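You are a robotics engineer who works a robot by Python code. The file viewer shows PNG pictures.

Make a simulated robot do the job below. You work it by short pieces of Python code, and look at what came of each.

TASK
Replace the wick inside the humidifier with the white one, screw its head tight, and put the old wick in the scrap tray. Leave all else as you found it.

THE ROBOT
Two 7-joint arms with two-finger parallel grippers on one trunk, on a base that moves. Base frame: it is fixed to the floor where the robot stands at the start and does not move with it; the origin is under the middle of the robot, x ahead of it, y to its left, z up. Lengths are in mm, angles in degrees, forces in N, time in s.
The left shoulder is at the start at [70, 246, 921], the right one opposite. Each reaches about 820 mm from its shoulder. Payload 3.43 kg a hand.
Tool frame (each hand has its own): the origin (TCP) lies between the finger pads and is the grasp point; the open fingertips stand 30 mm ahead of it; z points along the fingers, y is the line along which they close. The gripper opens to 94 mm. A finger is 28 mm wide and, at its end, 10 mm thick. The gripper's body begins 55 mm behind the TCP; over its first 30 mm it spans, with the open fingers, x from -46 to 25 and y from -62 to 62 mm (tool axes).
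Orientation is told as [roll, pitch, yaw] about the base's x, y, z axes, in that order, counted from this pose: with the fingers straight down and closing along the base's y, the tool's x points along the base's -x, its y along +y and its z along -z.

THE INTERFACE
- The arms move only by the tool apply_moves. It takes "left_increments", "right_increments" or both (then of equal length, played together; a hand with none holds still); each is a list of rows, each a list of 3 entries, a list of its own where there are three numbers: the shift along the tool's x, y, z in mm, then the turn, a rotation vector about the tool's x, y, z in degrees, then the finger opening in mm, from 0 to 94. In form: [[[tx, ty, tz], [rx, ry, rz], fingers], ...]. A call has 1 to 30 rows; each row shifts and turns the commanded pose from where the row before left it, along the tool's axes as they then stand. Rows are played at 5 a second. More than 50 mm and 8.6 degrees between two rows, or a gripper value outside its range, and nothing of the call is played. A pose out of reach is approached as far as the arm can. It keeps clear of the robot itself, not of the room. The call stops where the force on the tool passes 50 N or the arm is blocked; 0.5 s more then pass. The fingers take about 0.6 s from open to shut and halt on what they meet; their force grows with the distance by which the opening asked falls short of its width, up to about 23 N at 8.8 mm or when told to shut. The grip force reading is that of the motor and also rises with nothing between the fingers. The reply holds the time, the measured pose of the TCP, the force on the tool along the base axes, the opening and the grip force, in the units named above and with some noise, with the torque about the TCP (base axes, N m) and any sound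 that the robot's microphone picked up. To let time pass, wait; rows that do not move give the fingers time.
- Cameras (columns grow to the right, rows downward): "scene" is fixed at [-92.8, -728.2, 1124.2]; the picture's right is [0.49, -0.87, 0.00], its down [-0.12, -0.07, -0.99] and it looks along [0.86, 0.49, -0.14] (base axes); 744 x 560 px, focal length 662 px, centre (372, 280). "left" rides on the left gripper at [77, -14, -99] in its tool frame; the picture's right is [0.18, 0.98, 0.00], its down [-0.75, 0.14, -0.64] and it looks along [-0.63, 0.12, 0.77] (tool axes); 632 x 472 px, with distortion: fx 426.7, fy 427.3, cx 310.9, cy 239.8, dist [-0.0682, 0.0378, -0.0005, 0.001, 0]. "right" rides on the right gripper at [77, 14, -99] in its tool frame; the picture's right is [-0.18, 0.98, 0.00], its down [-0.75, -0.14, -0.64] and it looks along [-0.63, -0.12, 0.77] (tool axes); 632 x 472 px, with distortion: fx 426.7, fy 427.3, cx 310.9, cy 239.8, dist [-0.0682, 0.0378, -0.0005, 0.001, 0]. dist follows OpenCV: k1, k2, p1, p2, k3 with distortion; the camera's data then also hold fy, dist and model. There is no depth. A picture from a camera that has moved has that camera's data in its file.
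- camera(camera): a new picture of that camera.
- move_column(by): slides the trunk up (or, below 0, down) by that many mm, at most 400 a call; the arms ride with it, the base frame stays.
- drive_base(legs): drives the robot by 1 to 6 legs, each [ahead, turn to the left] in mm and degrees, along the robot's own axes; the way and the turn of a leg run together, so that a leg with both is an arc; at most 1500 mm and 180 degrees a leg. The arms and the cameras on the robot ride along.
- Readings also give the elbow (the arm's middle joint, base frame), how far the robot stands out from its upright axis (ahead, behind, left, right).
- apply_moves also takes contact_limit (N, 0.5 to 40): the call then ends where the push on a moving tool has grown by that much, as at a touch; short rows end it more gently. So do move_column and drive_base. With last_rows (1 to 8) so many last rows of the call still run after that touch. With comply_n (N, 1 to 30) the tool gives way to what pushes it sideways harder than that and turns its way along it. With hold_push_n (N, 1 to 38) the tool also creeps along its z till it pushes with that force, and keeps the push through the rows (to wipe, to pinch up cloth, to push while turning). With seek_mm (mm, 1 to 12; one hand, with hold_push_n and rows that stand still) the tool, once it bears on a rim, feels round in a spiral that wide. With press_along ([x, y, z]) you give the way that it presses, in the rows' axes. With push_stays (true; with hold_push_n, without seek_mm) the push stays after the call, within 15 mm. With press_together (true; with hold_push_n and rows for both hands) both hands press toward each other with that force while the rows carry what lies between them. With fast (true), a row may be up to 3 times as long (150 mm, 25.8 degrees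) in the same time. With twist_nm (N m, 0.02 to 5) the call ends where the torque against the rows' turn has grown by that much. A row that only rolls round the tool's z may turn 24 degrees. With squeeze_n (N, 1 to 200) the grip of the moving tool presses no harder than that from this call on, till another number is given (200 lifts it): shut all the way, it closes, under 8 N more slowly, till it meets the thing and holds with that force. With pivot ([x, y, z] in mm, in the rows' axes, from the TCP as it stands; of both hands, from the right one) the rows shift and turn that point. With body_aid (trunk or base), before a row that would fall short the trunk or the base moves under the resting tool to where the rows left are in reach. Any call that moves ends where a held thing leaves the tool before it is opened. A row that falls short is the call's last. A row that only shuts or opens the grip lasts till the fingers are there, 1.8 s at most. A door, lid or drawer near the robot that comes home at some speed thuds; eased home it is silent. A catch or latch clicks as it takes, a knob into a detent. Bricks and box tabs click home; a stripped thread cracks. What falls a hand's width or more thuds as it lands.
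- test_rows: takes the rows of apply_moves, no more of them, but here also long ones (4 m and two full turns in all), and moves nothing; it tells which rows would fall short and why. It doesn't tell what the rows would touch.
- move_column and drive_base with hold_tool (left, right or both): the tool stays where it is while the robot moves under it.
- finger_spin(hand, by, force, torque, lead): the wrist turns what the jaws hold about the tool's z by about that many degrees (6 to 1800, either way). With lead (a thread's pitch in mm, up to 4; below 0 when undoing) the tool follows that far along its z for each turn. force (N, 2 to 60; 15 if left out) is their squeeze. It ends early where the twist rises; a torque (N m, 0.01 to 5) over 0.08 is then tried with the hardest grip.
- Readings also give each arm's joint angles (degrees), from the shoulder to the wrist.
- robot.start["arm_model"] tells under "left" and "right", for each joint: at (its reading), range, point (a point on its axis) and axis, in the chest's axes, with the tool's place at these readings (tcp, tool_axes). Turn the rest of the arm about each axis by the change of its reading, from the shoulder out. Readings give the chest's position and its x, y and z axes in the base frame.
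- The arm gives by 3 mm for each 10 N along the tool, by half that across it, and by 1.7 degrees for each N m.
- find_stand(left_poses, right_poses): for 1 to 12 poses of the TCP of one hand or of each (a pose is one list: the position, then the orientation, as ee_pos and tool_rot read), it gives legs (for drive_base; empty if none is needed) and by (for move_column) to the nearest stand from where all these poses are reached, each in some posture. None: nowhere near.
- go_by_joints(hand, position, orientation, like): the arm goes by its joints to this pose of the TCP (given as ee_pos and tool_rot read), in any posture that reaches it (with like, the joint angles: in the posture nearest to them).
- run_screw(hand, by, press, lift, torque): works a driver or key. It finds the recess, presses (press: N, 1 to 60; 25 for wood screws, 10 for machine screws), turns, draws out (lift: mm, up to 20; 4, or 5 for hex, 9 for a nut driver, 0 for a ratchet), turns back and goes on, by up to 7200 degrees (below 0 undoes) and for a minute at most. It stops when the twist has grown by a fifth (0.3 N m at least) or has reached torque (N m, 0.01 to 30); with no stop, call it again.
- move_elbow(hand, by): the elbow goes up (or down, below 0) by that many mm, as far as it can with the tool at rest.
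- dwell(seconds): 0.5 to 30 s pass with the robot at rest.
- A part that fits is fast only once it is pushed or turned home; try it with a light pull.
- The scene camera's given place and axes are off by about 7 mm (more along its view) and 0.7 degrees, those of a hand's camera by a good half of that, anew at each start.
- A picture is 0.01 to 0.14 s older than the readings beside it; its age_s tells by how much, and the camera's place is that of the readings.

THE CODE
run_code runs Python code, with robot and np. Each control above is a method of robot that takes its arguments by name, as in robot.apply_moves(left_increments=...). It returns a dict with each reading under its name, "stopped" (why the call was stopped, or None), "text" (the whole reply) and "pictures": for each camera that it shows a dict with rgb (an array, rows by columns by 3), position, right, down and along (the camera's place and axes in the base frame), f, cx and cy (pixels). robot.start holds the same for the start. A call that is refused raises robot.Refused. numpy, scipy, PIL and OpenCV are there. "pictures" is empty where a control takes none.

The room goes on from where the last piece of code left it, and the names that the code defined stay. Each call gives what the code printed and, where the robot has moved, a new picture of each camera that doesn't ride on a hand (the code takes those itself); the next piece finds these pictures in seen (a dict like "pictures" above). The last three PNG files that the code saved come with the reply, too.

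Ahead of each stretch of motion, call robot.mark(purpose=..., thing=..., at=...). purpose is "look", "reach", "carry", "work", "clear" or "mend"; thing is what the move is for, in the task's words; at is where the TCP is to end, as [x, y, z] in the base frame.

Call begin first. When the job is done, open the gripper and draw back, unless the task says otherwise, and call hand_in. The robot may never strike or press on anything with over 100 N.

Request:
begin()

```text
The code runs in /workdir/runs/start0.
time_s: 0.0
left_ee_pos: [424.3, -19.4, 1081.5]
left_tool_rot: [0.0, 0.1, 0.1]
left_force: [0.4, 0.2, -0.3]
left_torque: [0.01, -0.02, 0.0]
left_grip_width: 93.9
left_gripper_force: 0.2
left_joint angles: [144.3, 4.4, 74.8, 62.7, 91.8, 135.9, -172.0]
left_elbow: [246.2, 238.8, 1153.7]
right_ee_pos: [323.0, -489.9, 1099.3]
right_tool_rot: [0.1, 0.0, 0.0]
right_force: [0.0, -0.8, 0.2]
right_torque: [-0.02, -0.01, -0.03]
right_grip_width: 93.9
right_gripper_force: 0.0
right_joint angles: [169.6, -9.5, -59.4, 82.7, 57.4, -124.2, -13.0]
right_elbow: [135.6, -223.1, 1204.0]
trunk travel left (down, up): [-501.0, 339.0]
robot x, y, heading: [-2.1, 0.4, -0.2]
stands out: [478.0, 272.0, 314.0, 552.0]
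chest position: [-0.1, 0.4, 921.0]
chest axes: [[1.0, 0.0, -0.0001], [0.0, 1.0, 0.0001], [0.0001, -0.0001, 1.0]]
at 0 s; pictures: scene
```

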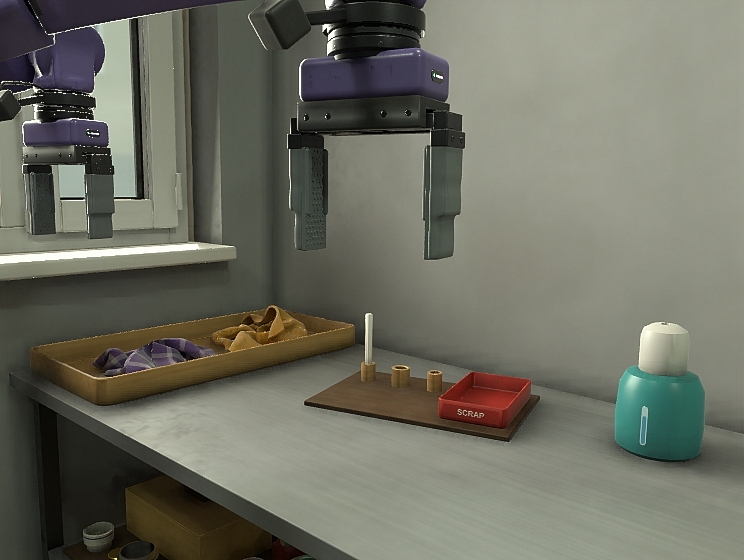

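```python
from PIL import Image
import json
print(robot.start.keys())
print(robot.start['text'])
def save(p,name,scale=1,box=None):
    im=Image.fromarray(np.asarray(p['rgb']).astype(np.uint8))
    if box: im=im.crop(box)
    if scale!=1: im=im.resize((int(im.width*scale),int(im.height*scale)),Image.LANCZOS)
    im.save(name)
S0=robot.start['pictures']['scene']
print({k:v for k,v in S0.items() if k!='rgb'})
L0=robot.camera(camera='left')['pictures']['left']
R0=robot.camera(camera='right')['pictures']['right']
print({k:v for k,v in L0.items() if k!='rgb'})
print({k:v for k,v in R0.items() if k!='rgb'})
save(L0,'l.png',1.5);save(R0,'r.png',1.5);save(S0,'s.png',3,(290,280,744,500))
print(robot.start['arm_model'])
```

```text
dict_keys(['stopped', 'text', 'time_s', 'left_ee_pos', 'left_tool_rot', 'left_force', 'left_torque', 'left_grip_width', 'left_gripper_force', 'left_joint angles', 'left_elbow', 'right_ee_pos', 'right_tool_rot', 'right_force', 'right_torque', 'right_grip_width', 'right_gripper_force', 'right_joint angles', 'right_elbow', 'trunk travel left (down, up)', 'robot x, y, heading', 'stands out', 'chest position', 'chest axes', 'pictures', 'arm_model'])
time_s: 0.0
left_ee_pos: [424.3, -19.4, 1081.5]
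left_tool_rot: [0.0, 0.1, 0.1]
left_force: [0.4, 0.2, -0.3]
left_torque: [0.01, -0.02, 0.0]
left_grip_width: 93.9
left_gripper_force: 0.2
left_joint angles: [144.3, 4.4, 74.8, 62.7, 91.8, 135.9, -172.0]
left_elbow: [246.2, 238.8, 1153.7]
right_ee_pos: [323.0, -489.9, 1099.3]
right_tool_rot: [0.1, 0.0, 0.0]
right_force: [0.0, -0.8, 0.2]
right_torque: [-0.02, -0.01, -0.03]
right_grip_width: 93.9
right_gripper_force: 0.0
right_joint angles: [169.6, -9.5, -59.4, 82.7, 57.4, -124.2, -13.0]
right_elbow: [135.6, -223.1, 1204.0]
trunk travel left (down, up): [-501.0, 339.0]
robot x, y, heading: [-2.1, 0.4, -0.2]
stands out: [478.0, 272.0, 314.0, 552.0]
chest position: [-0.1, 0.4, 921.0]
chest axes: [[1.0, 0.0, -0.0001], [0.0, 1.0, 0.0001], [0.0001, -0.0001, 1.0]]
{'position': array([ -92.8, -728.2, 1124.2]), 'right': array([ 0.4934, -0.8698,  0.    ]), 'down': array([-0.122 , -0.0692, -0.9901]), 'along': array([ 0.8612,  0.4886, -0.1403]), 'f': 662.2, 'cx': 372.0, 'cy': 280.0, 'age_s': 0.067}
{'position': array([ 347.9,  -33.4, 1181.7]), 'right': array([-0.1844,  0.9829,  0.0014]), 'down': array([0.7523, 0.1403, 0.6438]), 'along': array([ 0.6325,  0.1198, -0.7652]), 'f': 426.7, 'cx': 310.9, 'cy': 239.8, 'fy': 427.3, 'dist': array([-0.0682,  0.0378, -0.0005,  0.001 ,  0.    ]), 'model': 'radial', 'age_s': 0.033}
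{'position': array([ 245.1, -475.2, 1198.8]), 'right': array([ 1.839e-01,  9.829e-01, -5.000e-04]), 'down': array([ 0.7535, -0.1406,  0.6423]), 'along': array([ 0.6312, -0.1185, -0.7666]), 'f': 426.7, 'cx': 310.9, 'cy': 239.8, 'fy': 427.3, 'dist': array([-0.0682,  0.0378, -0.0005,  0.001 ,  0.    ]), 'model': 'radial', 'age_s': 0.026}
{'left': {'at': [144.3, 4.36, 74.76, 62.66, 91.75, 135.87, -172.04], 'range': [[-66.0, 170.0], [-23.0, 147.0], [-147.0, 147.0], [2.0, 144.0], [-164.0, 164.0], [-164.0, 164.0], [-172.0, 172.0]], 'point': [[69.9, 177.2, 0.1], [69.9, 246.4, 0.0], [120.4, 253.0, 70.4], [246.0, 239.9, 231.7], [310.8, 167.3, 285.2], [423.3, -19.1, 350.9], [423.4, -19.1, 295.9]], 'axis': [[0.0, -1.0, 0.0001], [-0.8121, 0.0001, 0.5835], [-0.5818, -0.0762, -0.8097], [0.7719, 0.262, -0.5793], [-0.4949, 0.8196, -0.2887], [0.1183, 0.8579, 0.5001], [-0.0009, 0.0002, 1.0]], 'slides': [False, False, False, False, False, False, False], 'tcp': [423.5, -19.1, 160.9], 'tool_axes': [[-1.0, -0.0012, -0.0009], [-0.0012, 1.0, -0.0002], [0.0009, -0.0002, -1.0]]}, 'right': {'at': [169.6, -9.54, -59.36, 82.69, 57.38, -124.19, -13.03], 'range': [[-66.0, 170.0], [-23.0, 147.0], [-147.0, 147.0], [2.0, 144.0], [-164.0, 164.0], [-164.0, 164.0], [-172.0, 172.0]], 'point': [[69.9, -176.9, 0.1], [69.9, -246.2, 0.1], [85.4, -231.8, 84.4], [137.0, -223.3, 282.4], [198.7, -303.0, 329.1], [322.7, -489.7, 368.1], [322.7, -489.7, 313.1]], 'axis': [[0.0, -1.0, 0.0001], [0.9836, 0.0, -0.1804], [0.1779, 0.1658, 0.97], [0.831, 0.5025, -0.2384], [0.5453, -0.8205, 0.1715], [-0.1949, -0.8437, -0.5002], [0.0005, -0.0001, -1.0]], 'slides': [False, False, False, False, False, False, False], 'tcp': [322.8, -489.7, 178.1], 'tool_axes': [[-1.0, 0.0, -0.0005], [0.0, 1.0, 0.0], [0.0005, -0.0001, -1.0]]}}
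at 0 s; pictures: l.png, r.png, s.png
```

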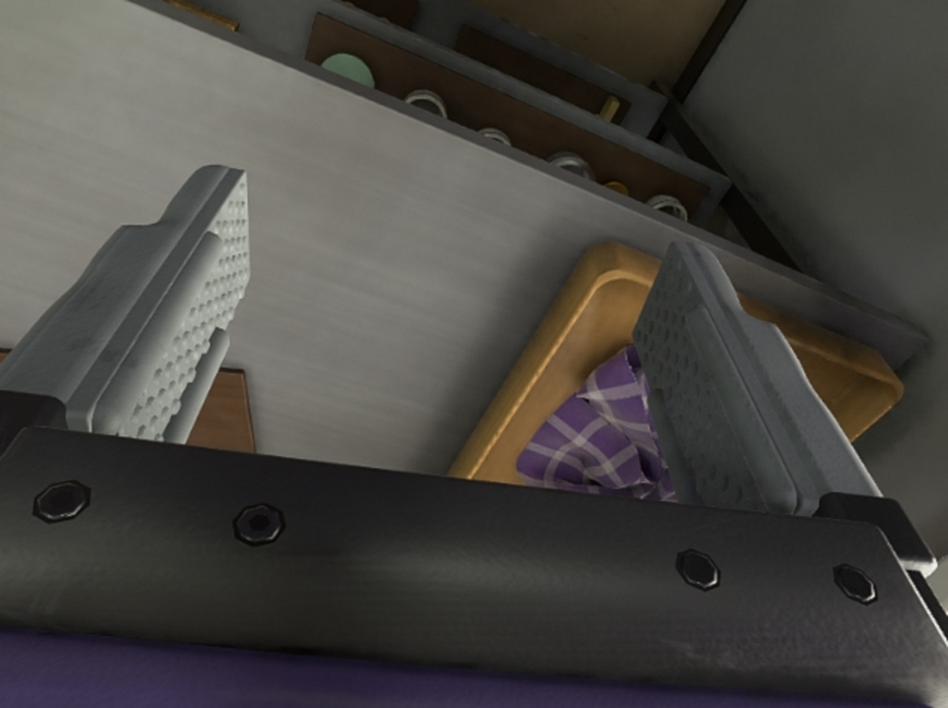

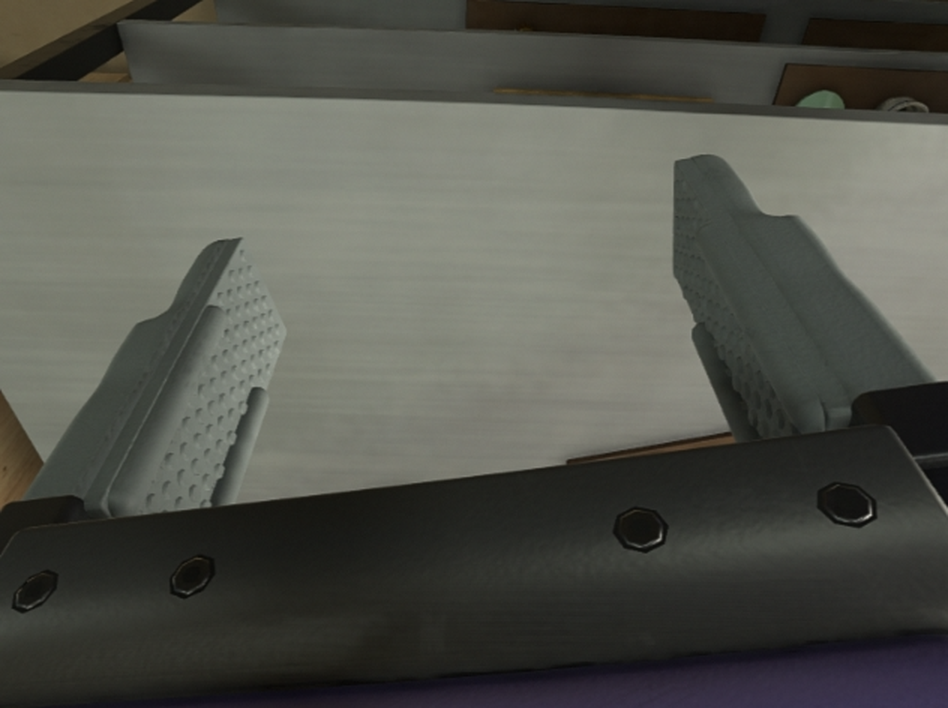

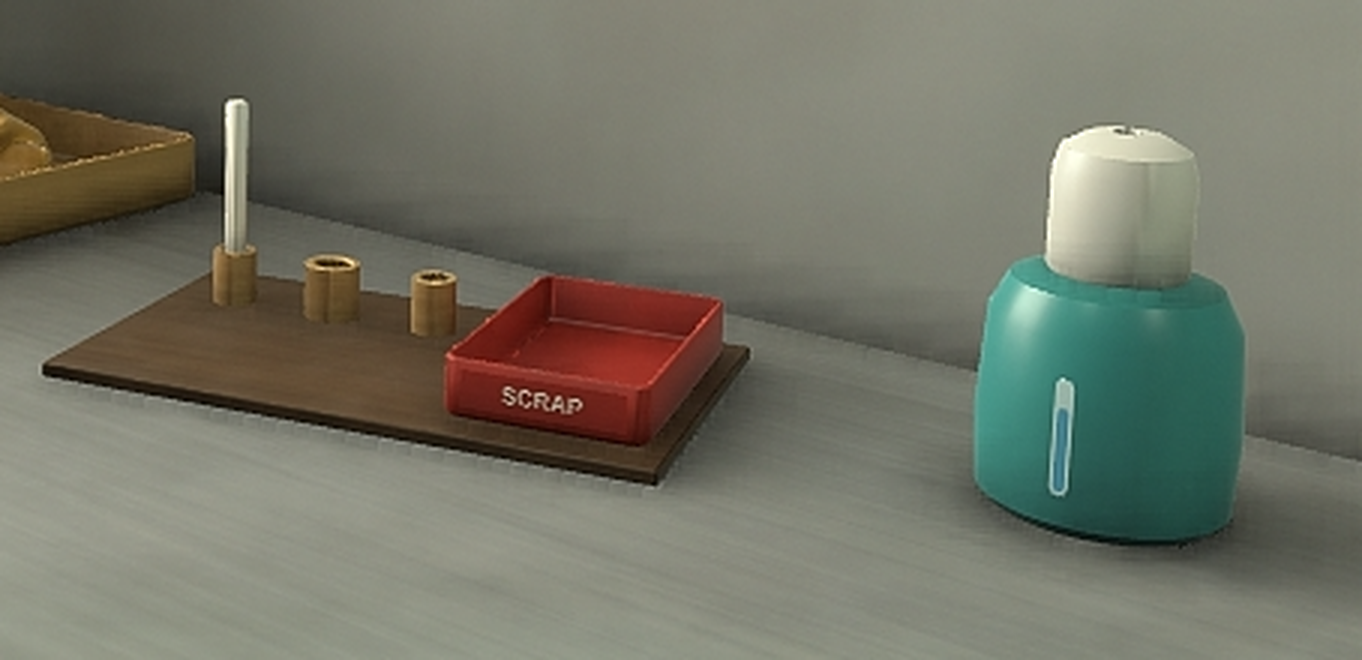

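```python
import cv2
from scipy.spatial.transform import Rotation as Rot
def ray(p,u,v):
    if 'dist' in p:
        K=np.array([[p['f'],0,p['cx']],[0,p['fy'],p['cy']],[0,0,1]])
        x,y=cv2.undistortPoints(np.array([[[u,v]]],float),K,np.array(p['dist']))[0,0]
    else:
        x,y=(u-p['cx'])/p['f'],(v-p['cy'])/p['f']
    d=x*np.array(p['right'])+y*np.array(p['down'])+np.array(p['along'])
    return np.array(p['position'],float),d/np.linalg.norm(d)
def onz(p,u,v,z):
    o,d=ray(p,u,v); return o+d*(z-o[2])/d[2]
def tri(*obs):
    A=np.zeros((3,3));b=np.zeros(3);rs=[]
    for p,u,v in obs:
        o,d=ray(p,u,v);M=np.eye(3)-np.outer(d,d);A+=M;b+=M@o;rs.append((o,M))
    X=np.linalg.solve(A,b)
    return X,[round(float(np.linalg.norm(M@(X-o))),1) for o,M in rs]
def proj(p,X):
    X=np.atleast_2d(np.array(X,float))-np.array(p['position'])
    c=np.stack([X@p['right'],X@p['down'],X@p['along']],1)
    if 'dist' in p:
        K=np.array([[p['f'],0,p['cx']],[0,p['fy'],p['cy']],[0,0,1]])
        return cv2.projectPoints(c,np.zeros(3),np.zeros(3),K,np.array(p['dist']))[0][:,0]
    return np.stack([p['cx']+p['f']*c[:,0]/c[:,2],p['cy']+p['f']*c[:,1]/c[:,2]],1)
np.set_printoptions(precision=1,suppress=True)
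print('board front left',tri((S0,290+43/3,280+365/3),(L0,244/1.5,370/1.5)))
print('board front right',tri((S0,290+657/3,280+476/3),(R0,567/1.5,462/1.5)))
print('table corner',tri((S0,9,373),(L0,928/1.5,340/1.5)))
save(S0,'s.png',6,(595,305,725,475))
save(S0,'s2.png',6,(295,300,550,450))
```

```text
board front left (array([ 714.6, -148.7,  793. ]), [1.3, 1.3])
board front right (array([ 728.7, -468.7,  790.2]), [2.9, 2.9])
table corner (array([575.1, 378. , 800.2]), [3.4, 3.4])
at 0 s; pictures: s.png, s2.png
```

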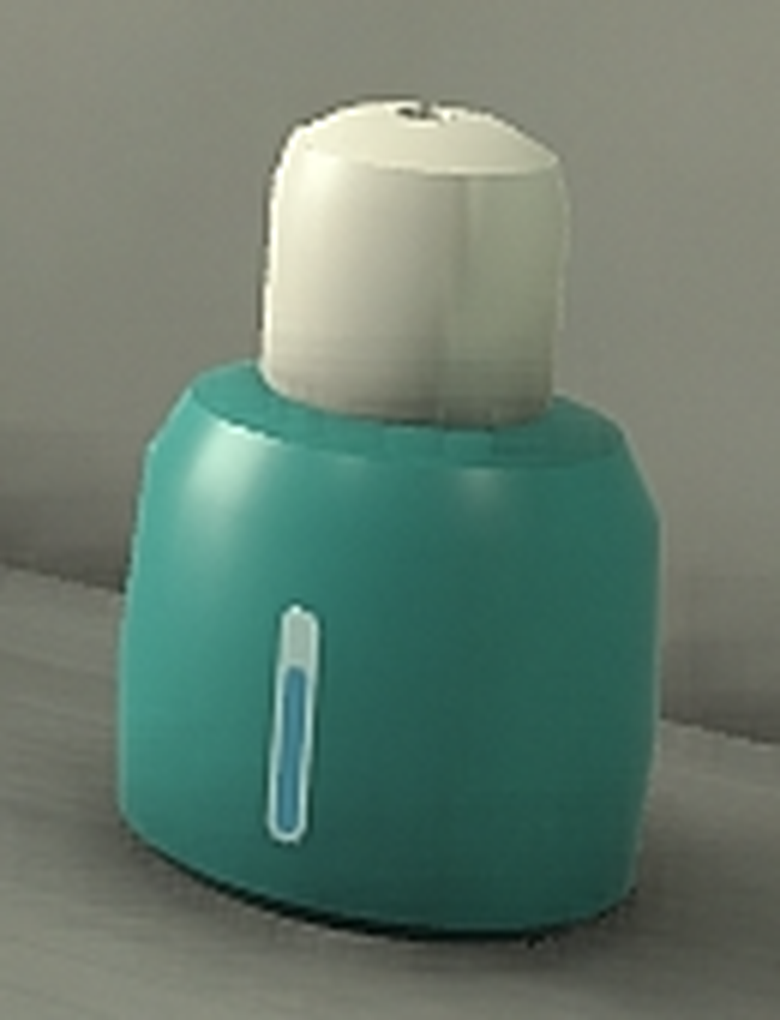

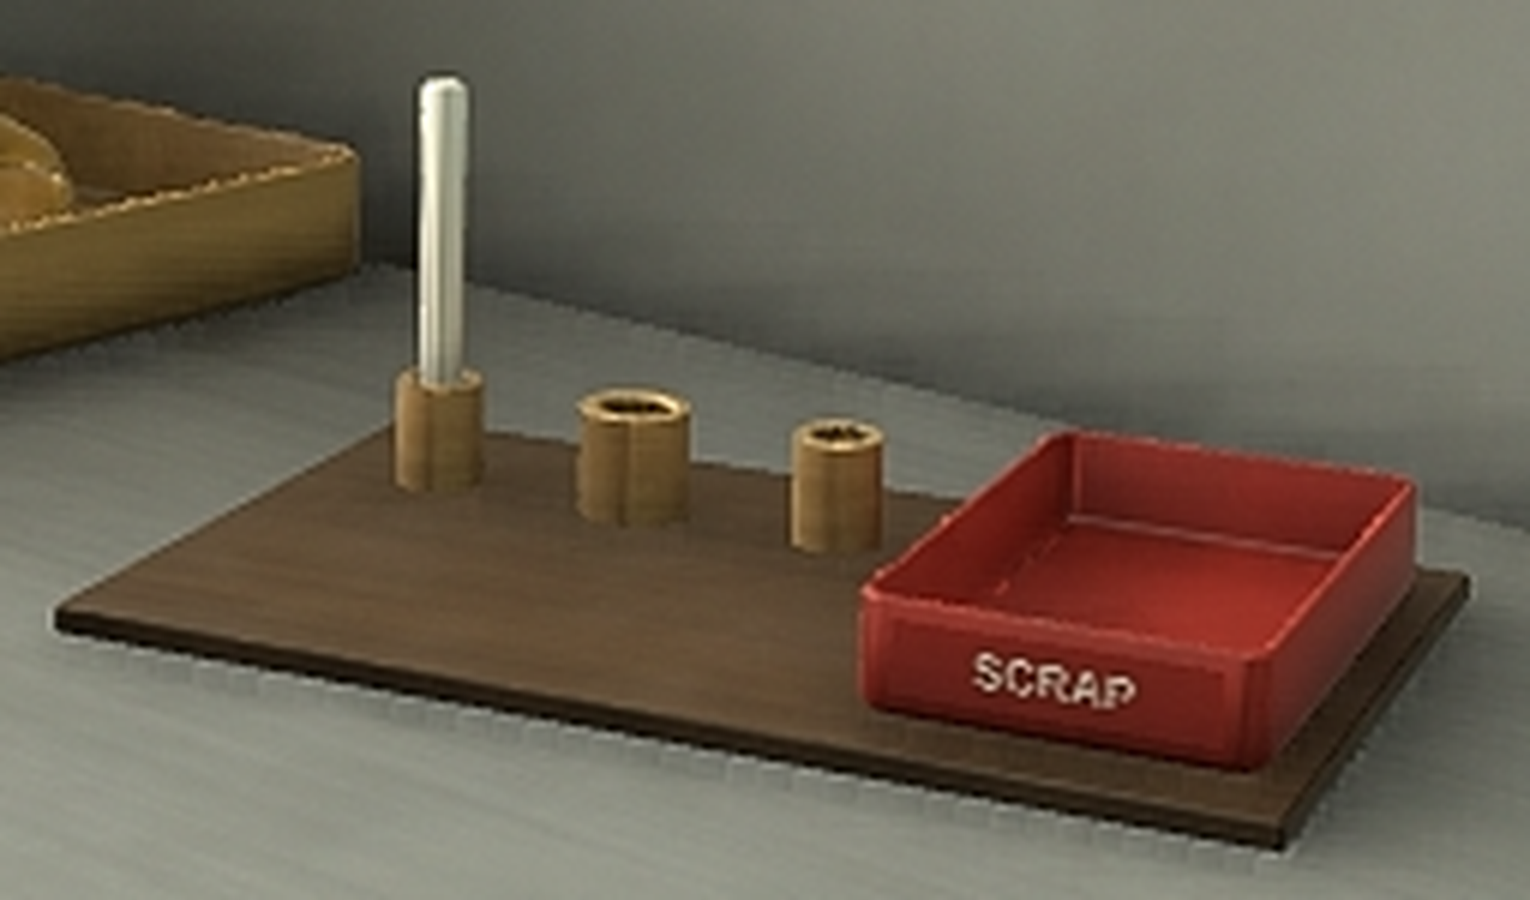

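```python
zt=785
for n,(u,v),z in [('hum base front',(595+400/6,305+930/6),zt),('hum left',(595+120/6,305+815/6),zt+4),('hum right',(595+635/6,305+885/6),zt+4),
  ('sock1 base',(295+440/6,300+480/6),791),('sock2',(295+635/6,300+512/6),791),('sock3',(295+838/6,300+540/6),791),
  ('tray FL',(295+865/6,300+705/6),791),('tray FR',(295+1255/6,300+770/6),791),('tray BR',(295+1415/6,300+572/6),791),('board BR',(295+1468/6,300+575/6),791),('board BL',(295+392/6,300+425/6),791),
  ('table back',(295+380/6,300+265/6),zt),('table back',(743,432),zt),('table front',(9,373),zt),('table front',(350,558),zt)]:
    print(n,onz(S0,u,v,z))
for u,v in [(0,92),(474,103),(947,124)]: print('R front',onz(R0,u/1.5,v/1.5,zt))
for u,v in [(120,0),(500,155),(928,340)]: print('L front',onz(L0,u/1.5,v/1.5,zt))
def onvert(p,u,v,xy):
    o,d=ray(p,u,v);t=((np.array(xy[:2])-o[:2])@d[:2])/(d[:2]@d[:2]);return o+d*t
c=(onz(S0,595+120/6,305+815/6,zt+4)+onz(S0,595+635/6,305+885/6,zt+4))/2
print(c)
for n,u,v in [('top',420,108),('head rim L',285,145),('head rim R',565,170),('head bot L',262,375),('head bot R',553,405),('sh L',190,392),('sh R',625,432),('body L',145,460),('body R',660,520),('body L',120,660),('body R',657,730)]:
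    print(n,onvert(S0,595+u/6,305+v/6,c))
s1=onz(S0,295+440/6,300+480/6,791)
for n,u,v in [('wick top',443,78),('L',420,200),('R',467,200),('s top L',393,378),('s top R',485,378)]:
    print(n,onvert(S0,295+u/6,300+v/6,s1))
s2=onz(S0,295+635/6,300+512/6,791)
for n,u,v in [('s top L',578,405),('s top R',692,405),('in L',598,405),('in R',675,405)]:
    print(n,onvert(S0,295+u/6,300+v/6,s2))
```

```text
hum base front [ 772.  -654.2  785. ]
hum left [ 798.6 -593.9  789. ]
hum right [ 811.6 -695.7  789. ]
sock1 base [ 873.  -172.9  791. ]
sock2 [ 873.1 -236.2  791. ]
sock3 [ 877.6 -296.6  791. ]
tray FL [ 760.6 -356.3  791. ]
tray FR [ 765.2 -452.6  791. ]
tray BR [ 928.2 -442.8  791. ]
board BR [ 932.6 -455.8  791. ]
board BL [ 915.8 -131.5  791. ]
table back [1112.1  -10.5  785. ]
table back [ 931.2 -741.7  785. ]
table front [603.7 432.2 785. ]
table front [ 391.4 -430.2  785. ]
R front [ 311.9 -791.8  785. ]
R front [ 377.6 -495.3  785. ]
R front [ 445.3 -191.1  785. ]
L front [ 452.8 -211.1  785. ]
L front [503.4  18.3 785. ]
L front [587.  392.3 785. ]
[ 805.1 -644.8  789. ]
top [ 805.1 -645.   952.8]
head rim L [ 802.  -619.4  942.6]
head rim R [ 806.9 -673.3  942.2]
head bot L [ 801.7 -617.5  891.8]
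head bot R [ 806.9 -674.   891.9]
sh L [ 799.3 -603.4  886.7]
sh R [ 807.1 -687.9  888. ]
body L [ 797.7 -595.2  870.6]
body R [ 807.  -695.5  870.3]
body L [ 797.1 -592.3  824.9]
body R [ 806.9 -697.8  825.2]
wick top [ 873.5 -173.8  909.3]
L [ 870.1 -168.   873.8]
R [ 876.8 -179.7  873.8]
s top L [ 866.1 -161.3  821.4]
s top R [ 879.3 -184.3  821.4]
s top L [ 865.6 -221.9  821.9]
s top R [ 880.1 -250.4  822.3]
in L [ 868.2 -226.8  821.9]
in R [ 878.  -246.1  822.2]
at 0 s; pictures: none, as the robot has not moved
```

```python
for u,v in [(0,390),(42,460)]: print('R side',onz(R0,u/1.5,v/1.5,zt))
H=np.array([805,-645.])
def fs(**k):
    try:
        r=robot.find_stand(**k); print(r['text'])
        return r
    except Exception as e: print('ref',e)
hp=[[805,-645,915,0,0,-13],[805,-645,1060,0,0,-13]]
wp=[[873,-173,890,0,0,-13],[873,-173,1000,0,0,-13],[843,-400,860,0,0,-13]]
fs(right_poses=hp)
fs(right_poses=hp+wp)
fs(right_poses=hp,left_poses=wp)
fs(right_poses=hp,left_poses=wp+hp)
fs(left_poses=wp+hp)
```

```text
R side [ 543.6 -961.1  785. ]
R side [ 636.6 -981.2  785. ]
legs: [[0.0, -63.4], [335.4, 0.0], [0.0, 93.4]]
by: 200.0
legs: [[0.0, -63.4], [335.4, 0.0], [0.0, 123.4]]
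by: 200.0
legs: None
by: None
legs: None
by: None
legs: [[0.0, -63.4], [335.4, 0.0], [0.0, -26.6]]
by: 200.0
at 0 s; pictures: scene
```

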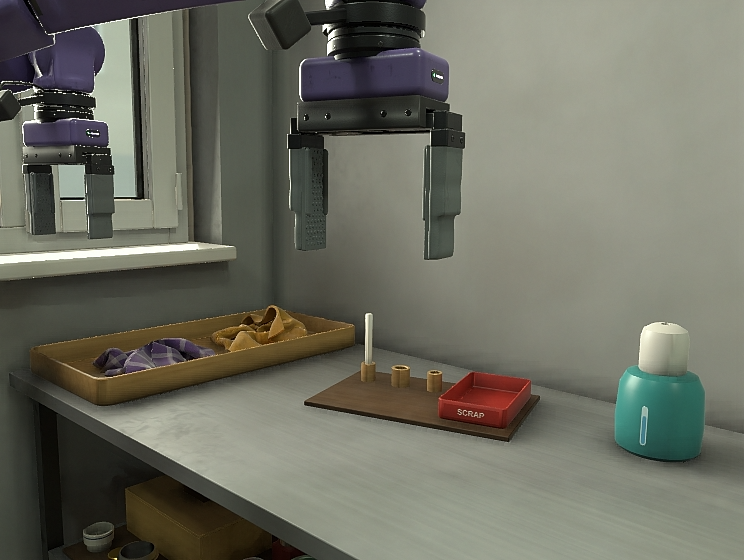

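```python
from scipy.optimize import least_squares
AM=robot.start['arm_model']
R_DOWN=np.diag([-1.,1,-1])
def rpy2R(r): return Rot.from_euler('xyz',r,degrees=True).as_matrix()@R_DOWN
def R2rpy(R): return Rot.from_matrix(R@R_DOWN.T).as_euler('xyz',degrees=True)
def rod(a,th):
    a=a/np.linalg.norm(a);K=np.array([[0,-a[2],a[1]],[a[2],0,-a[0]],[-a[1],a[0],0]]);return np.eye(3)+np.sin(th)*K+(1-np.cos(th))*K@K
def fk(h,q):
    m=AM[h];R=np.eye(3);t=np.zeros(3);pts=[]
    for i in range(7):
        p=np.array(m['point'][i]);pts.append(R@p+t)
        Ri=rod(np.array(m['axis'][i]),np.radians(q[i]-m['at'][i]))
        t=R@(p-Ri@p)+t;R=R@Ri
    return R@np.array(m['tcp'])+t,R@np.array(m['tool_axes']).T,pts
def Rz(a): return Rot.from_euler('z',a,degrees=True).as_matrix()
def ik(h,P,R,stand,q0,w=0.02):
    x,y,hd,zc=stand
    Pc=Rz(hd).T@(np.array(P,float)-[x,y,zc]);Rc=Rz(hd).T@R
    rg=np.array(AM[h]['range']);q0=np.clip(q0,rg[:,0]+.01,rg[:,1]-.01)
    def f(q):
        p,r,_=fk(h,q)
        return np.r_[p-Pc,200*Rot.from_matrix(r@Rc.T).as_rotvec(),w*(q-q0)]
    s=least_squares(f,q0,bounds=(rg[:,0],rg[:,1]),max_nfev=60)
    pts=[Rz(hd)@p+[x,y,zc] for p in fk(h,s.x)[2]]
    return s.x,float(np.linalg.norm(s.fun[:6])),pts[3]
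U=np.array([np.cos(np.radians(13)),-np.sin(np.radians(13)),0]);V=np.array([-U[1],U[0],0])
def uv(X): X=np.array(X);return np.array([X[:2]@U[:2],X[:2]@V[:2],*X[2:]])
X,e=tri((L0,318/1.5,13/1.5),(R0,785/1.5,64/1.5));print('shelf board corner',X,uv(X),e)
zs=X[2]-6
print('shelf edge',uv(onz(R0,120/1.5,22/1.5,zs)),uv(onz(R0,940/1.5,54/1.5,zs)),uv(onz(L0,730/1.5,180/1.5,zs)))
print('table edge',uv(onz(R0,474/1.5,103/1.5,zt)))
for z in (100,150,200,250): print(z,uv(onz(L0,668/1.5,95/1.5,z)))
print(uv([805,-645]),uv([873,-173]),uv([150,-300]))
save(L0,'l.png',3,(200,0,632,240))
```

```text
shelf board corner [ 514.1 -157.9  439.8] [536.4 -38.2 439.8] [6.7, 6.7]
shelf edge [ 517.5 -784.   433.8] [511.3 137.  433.8] [522.3 483.4 433.8]
table edge [ 479.4 -397.7  785. ]
100 [521.4 488.6 100. ]
150 [513.3 468.1 150. ]
200 [505.2 447.6 200. ]
250 [497.1 427.2 250. ]
[ 929.5 -447.4] [889.5  27.8] [ 213.6 -258.6]
at 0 s; pictures: l.png
```

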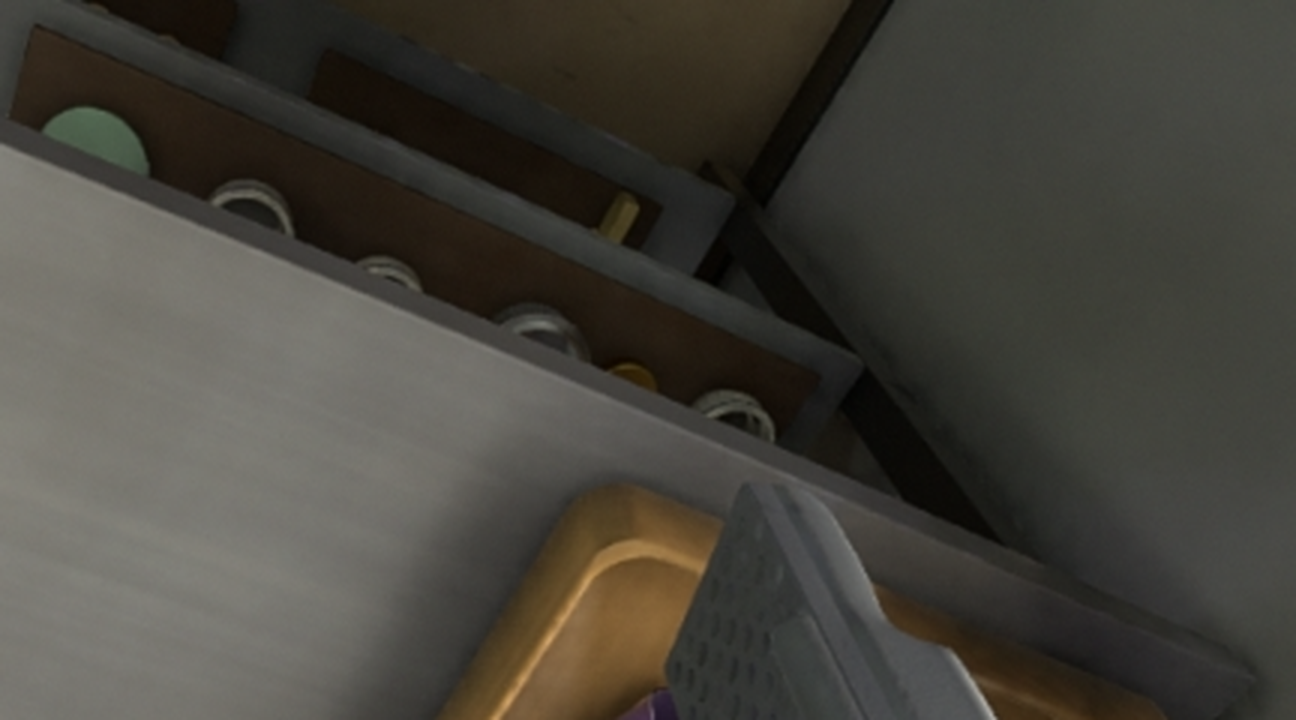

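```python
last=robot.start
def upd(r):
    global last
    if 'left_ee_pos' in r: last=r
    return r
def pose(h): return np.array(last[h+'_ee_pos'],float),rpy2R(last[h+'_tool_rot'])
def show(r,hs=('left','right')):
    upd(r);print('t',r.get('time_s'),'stopped:',r['stopped'])
    known=('time_s','left_','right_','trunk travel','robot x','stands out','chest ')
    for l in r['text'].split('\n'):
        if not l.startswith(known): print('  >',l)
    for h in hs: print(h,r[h+'_ee_pos'],r[h+'_tool_rot'],'F',r[h+'_force'],'T',r[h+'_torque'],'w',r[h+'_grip_width'],r[h+'_gripper_force'],'q',r[h+'_joint angles'])
    print('base',r['robot x, y, heading'],'chest',r['chest position'])
st=(138,-360,4,1121)
q=np.array(last['right_joint angles'])
P0=np.array([138,-360,0])+Rz(4)@np.array([323,-490,1299.])
way=[P0,P0-[0,0,100],P0-[0,0,200],[600,-700,1080],[690,-635,1060],[760,-640,1020],[805,-645,1000],[805,-645,925],[805,-645,1070]]
for P in way:
    q,e,el=ik('right',P,rpy2R([0,0,4]),st,q);print(np.array(P),q,round(e,1),el)
```

```text
[ 494.4 -826.3 1299. ] [ 169.5   -9.5  -59.4   82.6   57.4 -124.2  -13. ] 0.0 [ 290.5 -573.5 1403.4]
[ 494.4 -826.3 1199. ] [ 166.3  -14.   -59.9  101.6   50.3 -101.1  -29.8] 0.0 [ 304.1 -549.7 1396.5]
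[ 494.4 -826.3 1099. ] [160.8 -13.5 -58.  114.5  48.3 -80.9 -42.6] 0.0 [ 331.  -549.8 1387.3]
[ 600 -700 1080] [156.1 -23.  -39.4 108.2  58.4 -82.8 -22.4] 0.0 [ 349.7 -495.9 1362.3]
[ 690 -635 1060] [144.8 -22.2 -33.6  90.1  62.1 -85.4  -7.9] 0.0 [ 396.  -494.5 1331.2]
[ 760 -640 1020] [130.4 -14.5 -34.5  70.7  61.5 -86.3  -2. ] 0.0 [ 452.8 -528.2 1287. ]
[ 805 -645 1000] [120.1  -8.  -34.5  52.7  61.3 -91.1   5.1] 0.0 [ 485.  -559.  1244.9]
[ 805 -645  925] [113.5  -8.6 -34.7  54.8  61.  -81.5  -0.2] 0.0 [ 496.9 -554.9 1213.9]
[ 805 -645 1070] [ 124.    -5.6  -33.7   45.9   62.5 -102.7   12.8] 0.0 [ 477.4 -571.2 1262.9]
at 0 s; pictures: none, as the robot has not moved
```

```python
from scipy.spatial.transform import Slerp
def poses2rows(p0,R0_,ps):
    rows=[];p,R=p0,R0_
    for P,Rn,g in ps:
        rows.append([(R.T@(P-p)).tolist(),Rot.from_matrix(R.T@Rn).as_rotvec(degrees=True).tolist(),float(g)]);p,R=P,Rn
    return rows
def plan(h,wps,g0,step=35,rstep=7,n=None,start=None,smooth=True):
    """wps: list of (P,R,g). evenly spaced rows with eased ends"""
    p0,R0_=start if start is not None else pose(h)
    K=[(p0,R0_,g0)]+[(np.array(P,float),R,g) for P,R,g in wps]
    L=[max(np.linalg.norm(b[0]-a[0])/step,np.degrees(Rot.from_matrix(a[1].T@b[1]).magnitude())/rstep,1e-3) for a,b in zip(K,K[1:])]
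    c=np.r_[0,np.cumsum(L)]
    N=n or int(np.ceil(c[-1]+(1 if smooth else 0)))
    w=np.ones(N)
    if smooth and N>2: w[0]=w[-1]=.5
    s=np.cumsum(w)/w.sum()*c[-1]
    sl=Slerp(c,Rot.from_matrix([k[1] for k in K]));ps=[]
    for t in np.minimum(s,c[-1]):
        P=np.array([np.interp(t,c,[k[0][i] for k in K]) for i in range(3)])
        ps.append((P,sl(t).as_matrix(),np.interp(t,c,[k[2] for k in K])))
    return poses2rows(p0,R0_,ps)
def go(h,wps,g0,step=35,rstep=7,n=None,**k):
    rows=plan(h,wps,g0,step,rstep,n)
    r=robot.apply_moves(**{h+'_increments':rows},**k);show(r,(h,));return r
def cam(c): return robot.camera(camera=c)['pictures'][c]
robot.mark(purpose='reach',thing='humidifier head',at=[700,-642,1050])
r=robot.move_column(by=200,hold_tool='both');show(r)
rows=plan('right',[([540,-320,1050],rpy2R([0,0,0]),94)],94)
print(robot.test_rows(right_increments=rows)['text'])
```

```text
t 3.5 stopped: None
left [424.3, -20.2, 1080.8] [0.0, 0.0, 0.1] F [0.6, 0.2, 0.6] T [-0.01, -0.02, -0.04] w 93.9 0.0 q [124.5, 15.6, 78.0, 94.7, 90.2, 104.1, -138.2]
right [323.7, -490.5, 1097.4] [0.1, 0.0, 0.0] F [-0.3, 0.0, -0.8] T [0.01, 0.01, -0.01] w 93.9 0.0 q [161.3, -13.2, -57.5, 114.5, 47.7, -80.7, -42.2]
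base [-2.1, 0.4, -0.2] chest [0.3, 0.9, 1120.3]
every row is in reach
at 3 s; pictures: scene
```

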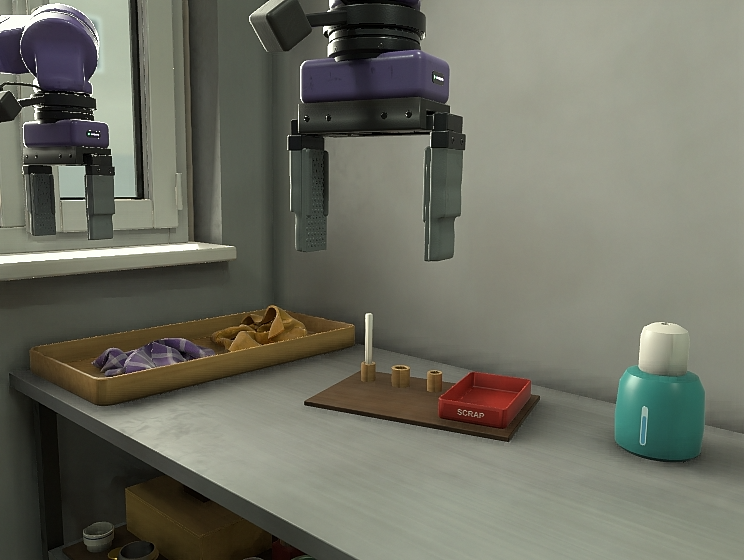

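```python
r=robot.apply_moves(right_increments=rows);show(r,('right',))
R1=cam('right');S1=cam('scene')
r=robot.drive_base(legs=[[0,-69],[384,0],[0,73]]);show(r)
R2=cam('right');L2=cam('left')
save(R1,'r1.png',1.5);save(R2,'r2.png',1.5);save(L2,'l2.png',1.5)
```

```text
t 5.8 stopped: None
  > right joints allow a turn about the tool's z of: [30.0, -240.0]
right [539.4, -320.6, 1052.3] [0.1, 0.0, 0.0] F [0.7, -0.1, 0.4] T [-0.03, -0.02, -0.04] w 93.9 0.0 q [147.3, -12.8, -24.4, 88.3, 47.7, -79.3, -3.0]
base [-2.1, 0.4, -0.2] chest [0.9, -1.0, 1120.5]
t 14.6 stopped: None
left [561.7, -341.8, 1080.9] [0.0, -0.1, 5.0] F [0.2, 0.4, -0.2] T [0.02, 0.02, 0.01] w 93.9 0.1 q [124.5, 15.8, 78.0, 95.0, 90.2, 104.0, -138.0]
right [700.9, -631.2, 1052.7] [0.0, 0.0, 4.7] F [-0.6, 0.0, -0.7] T [-0.05, -0.02, -0.02] w 93.9 0.0 q [147.5, -12.7, -24.3, 88.4, 47.6, -79.2, -3.0]
base [137.4, -355.9, 4.7] chest [138.4, -358.3, 1121.8]
at 15 s; pictures: scene, r1.png, r2.png, l2.png
```

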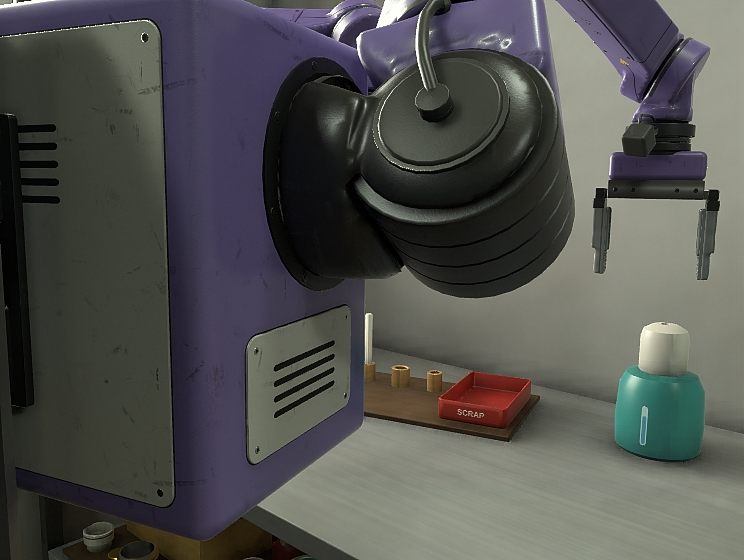

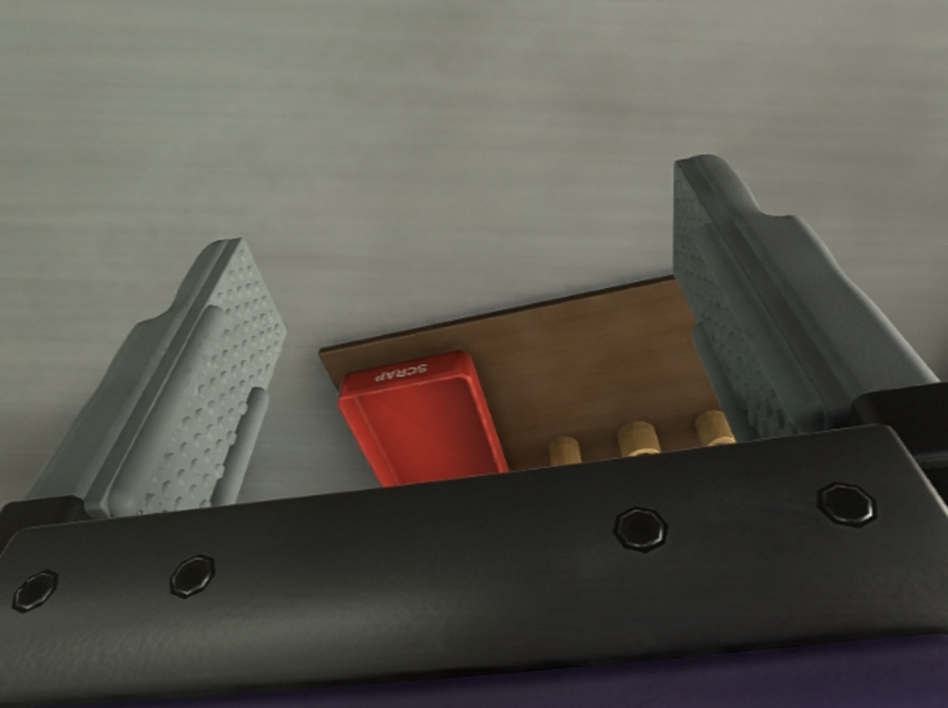

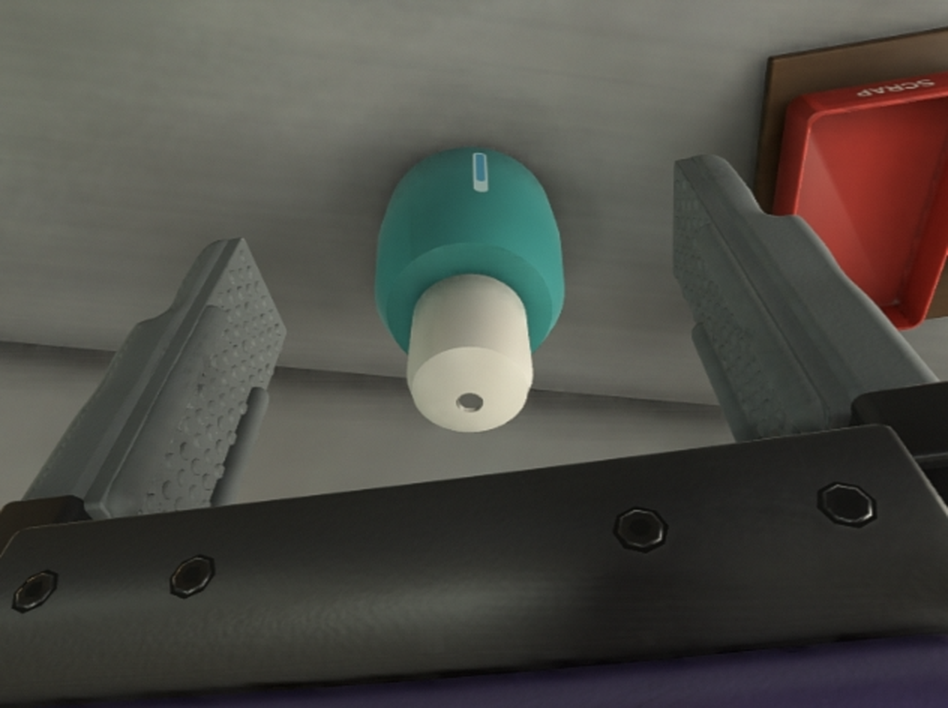

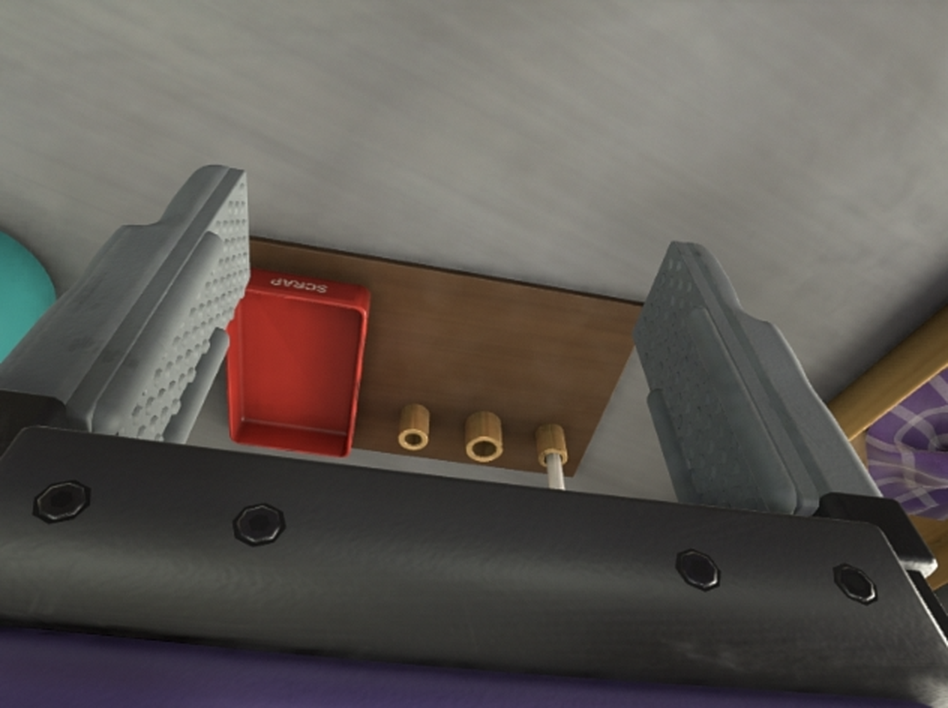

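```python
S2=seen['scene']
print('nozzle',tri((S0,595+418/6,305+110/6),(R2,469.5/1.5,402/1.5)))
print('board FR',tri((S0,295+1283/6,300+828/6),(R2,769/1.5,59/1.5),(R1,319/1.5,353/1.5)),tri((R2,769/1.5,59/1.5),(R1,319/1.5,353/1.5)))
print('s2',tri((S0,295+635/6,300+405/6),(L2,484.5/1.5,449/1.5)))
print('s3',tri((S0,295+838/6,300+434/6),(L2,413.5/1.5,439/1.5)))
print('s1',tri((S0,295+440/6,300+378/6),(L2,553/1.5,458/1.5)))
print('gauge top',tri((S0,595+300/6,305+605/6),(R2,481/1.5,192/1.5)))
save(R2,'r2.png',5,(230,85,400,300));save(S2,'s.png',6,(580,170,744,300));save(L2,'l2.png',6,(220,240,410,340))
```

```text
nozzle (array([ 814.8, -642.9,  950.2]), [0.9, 0.9])
board FR (array([ 733. , -469.2,  789.5]), [1.7, 2.1, 1.9]) (array([ 733.9, -468.9,  786.2]), [1.4, 1.4])
s2 (array([ 863.5, -242.2,  825.5]), [1.2, 1.2])
s3 (array([ 868.6, -301.2,  824.3]), [1.0, 1.0])
s1 (array([ 857.6, -183.8,  826.7]), [1.7, 1.7])
gauge top (array([ 763.2, -631.4,  854.1]), [0.7, 0.7])
at 15 s; pictures: r2.png, s.png, l2.png
```

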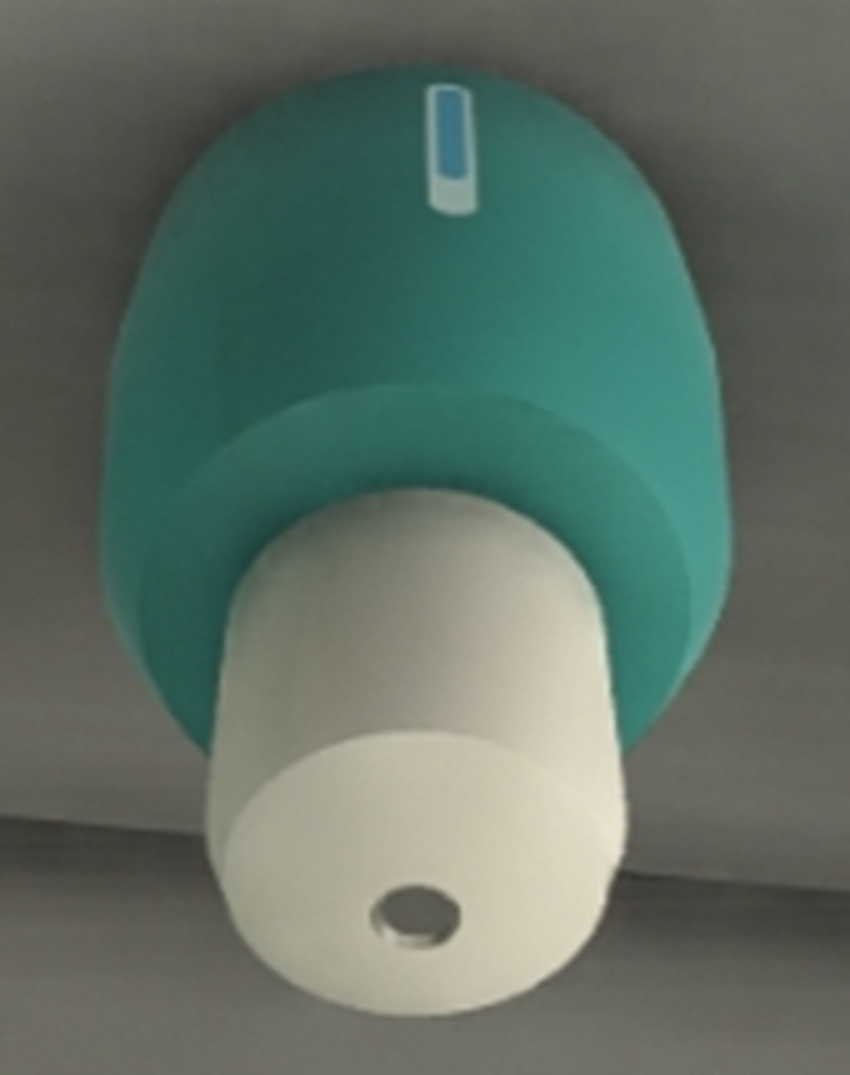

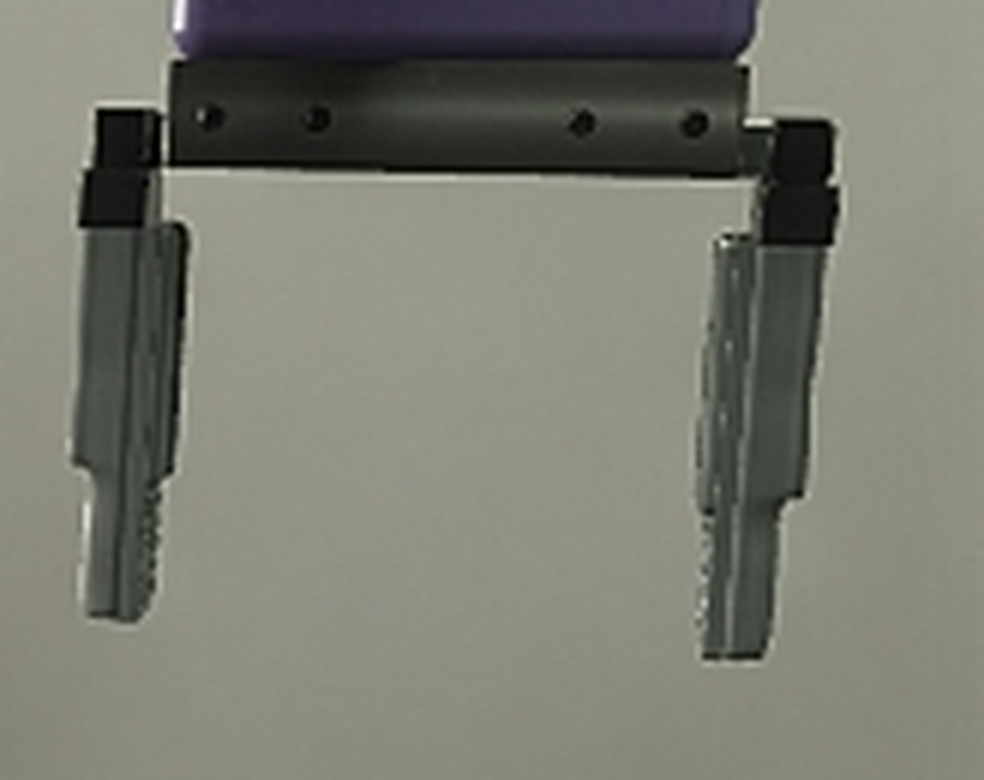

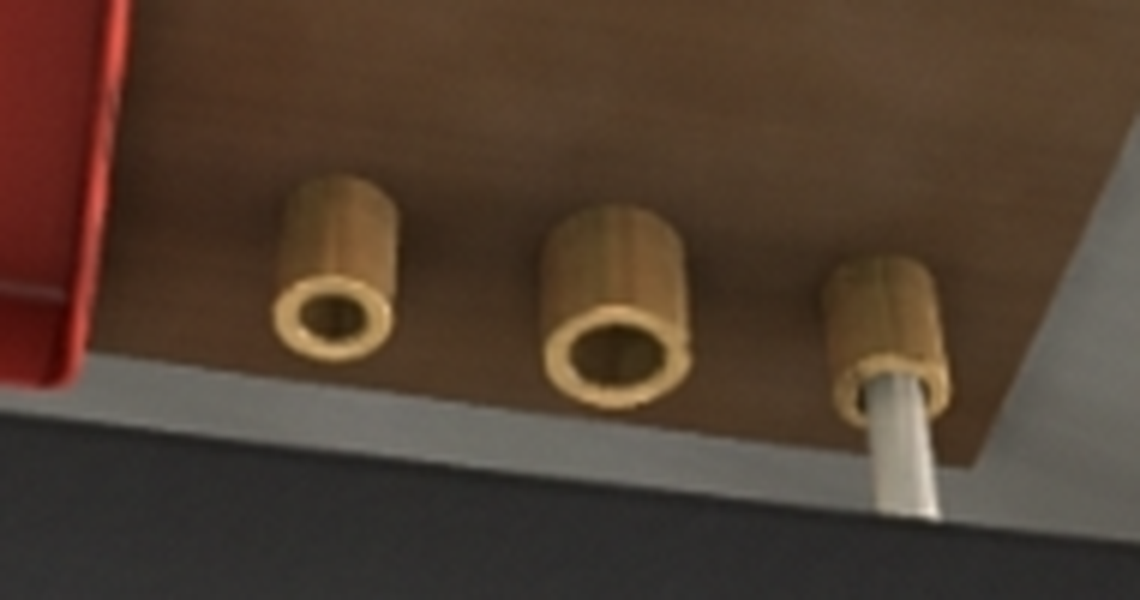

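```python
robot.mark(purpose='reach',thing='humidifier head',at=[814,-643,925])
YAW=4.7
go('right',[([775,-640,1015],rpy2R([0,0,YAW]),94),([806,-642,990],rpy2R([0,0,YAW]),94)],94)
R3=cam('right');S3=cam('scene')
save(R3,'r3.png',2)
save(R3,'ra.png',6,(120,140,220,260));save(R3,'rb.png',6,(430,90,530,210))
```

```text
t 16.1 stopped: None
  > right joints allow a turn about the tool's z of: [170.0, -210.0]
right [806.8, -642.5, 989.6] [0.0, 0.0, 4.6] F [-0.5, 0.1, 0.3] T [-0.01, 0.0, 0.02] w 93.9 0.0 q [122.5, -2.2, -23.5, 54.1, 46.8, -85.9, 6.6]
base [137.4, -355.9, 4.7] chest [137.8, -357.5, 1122.1]
at 16 s; pictures: scene, r3.png, ra.png, rb.png
```

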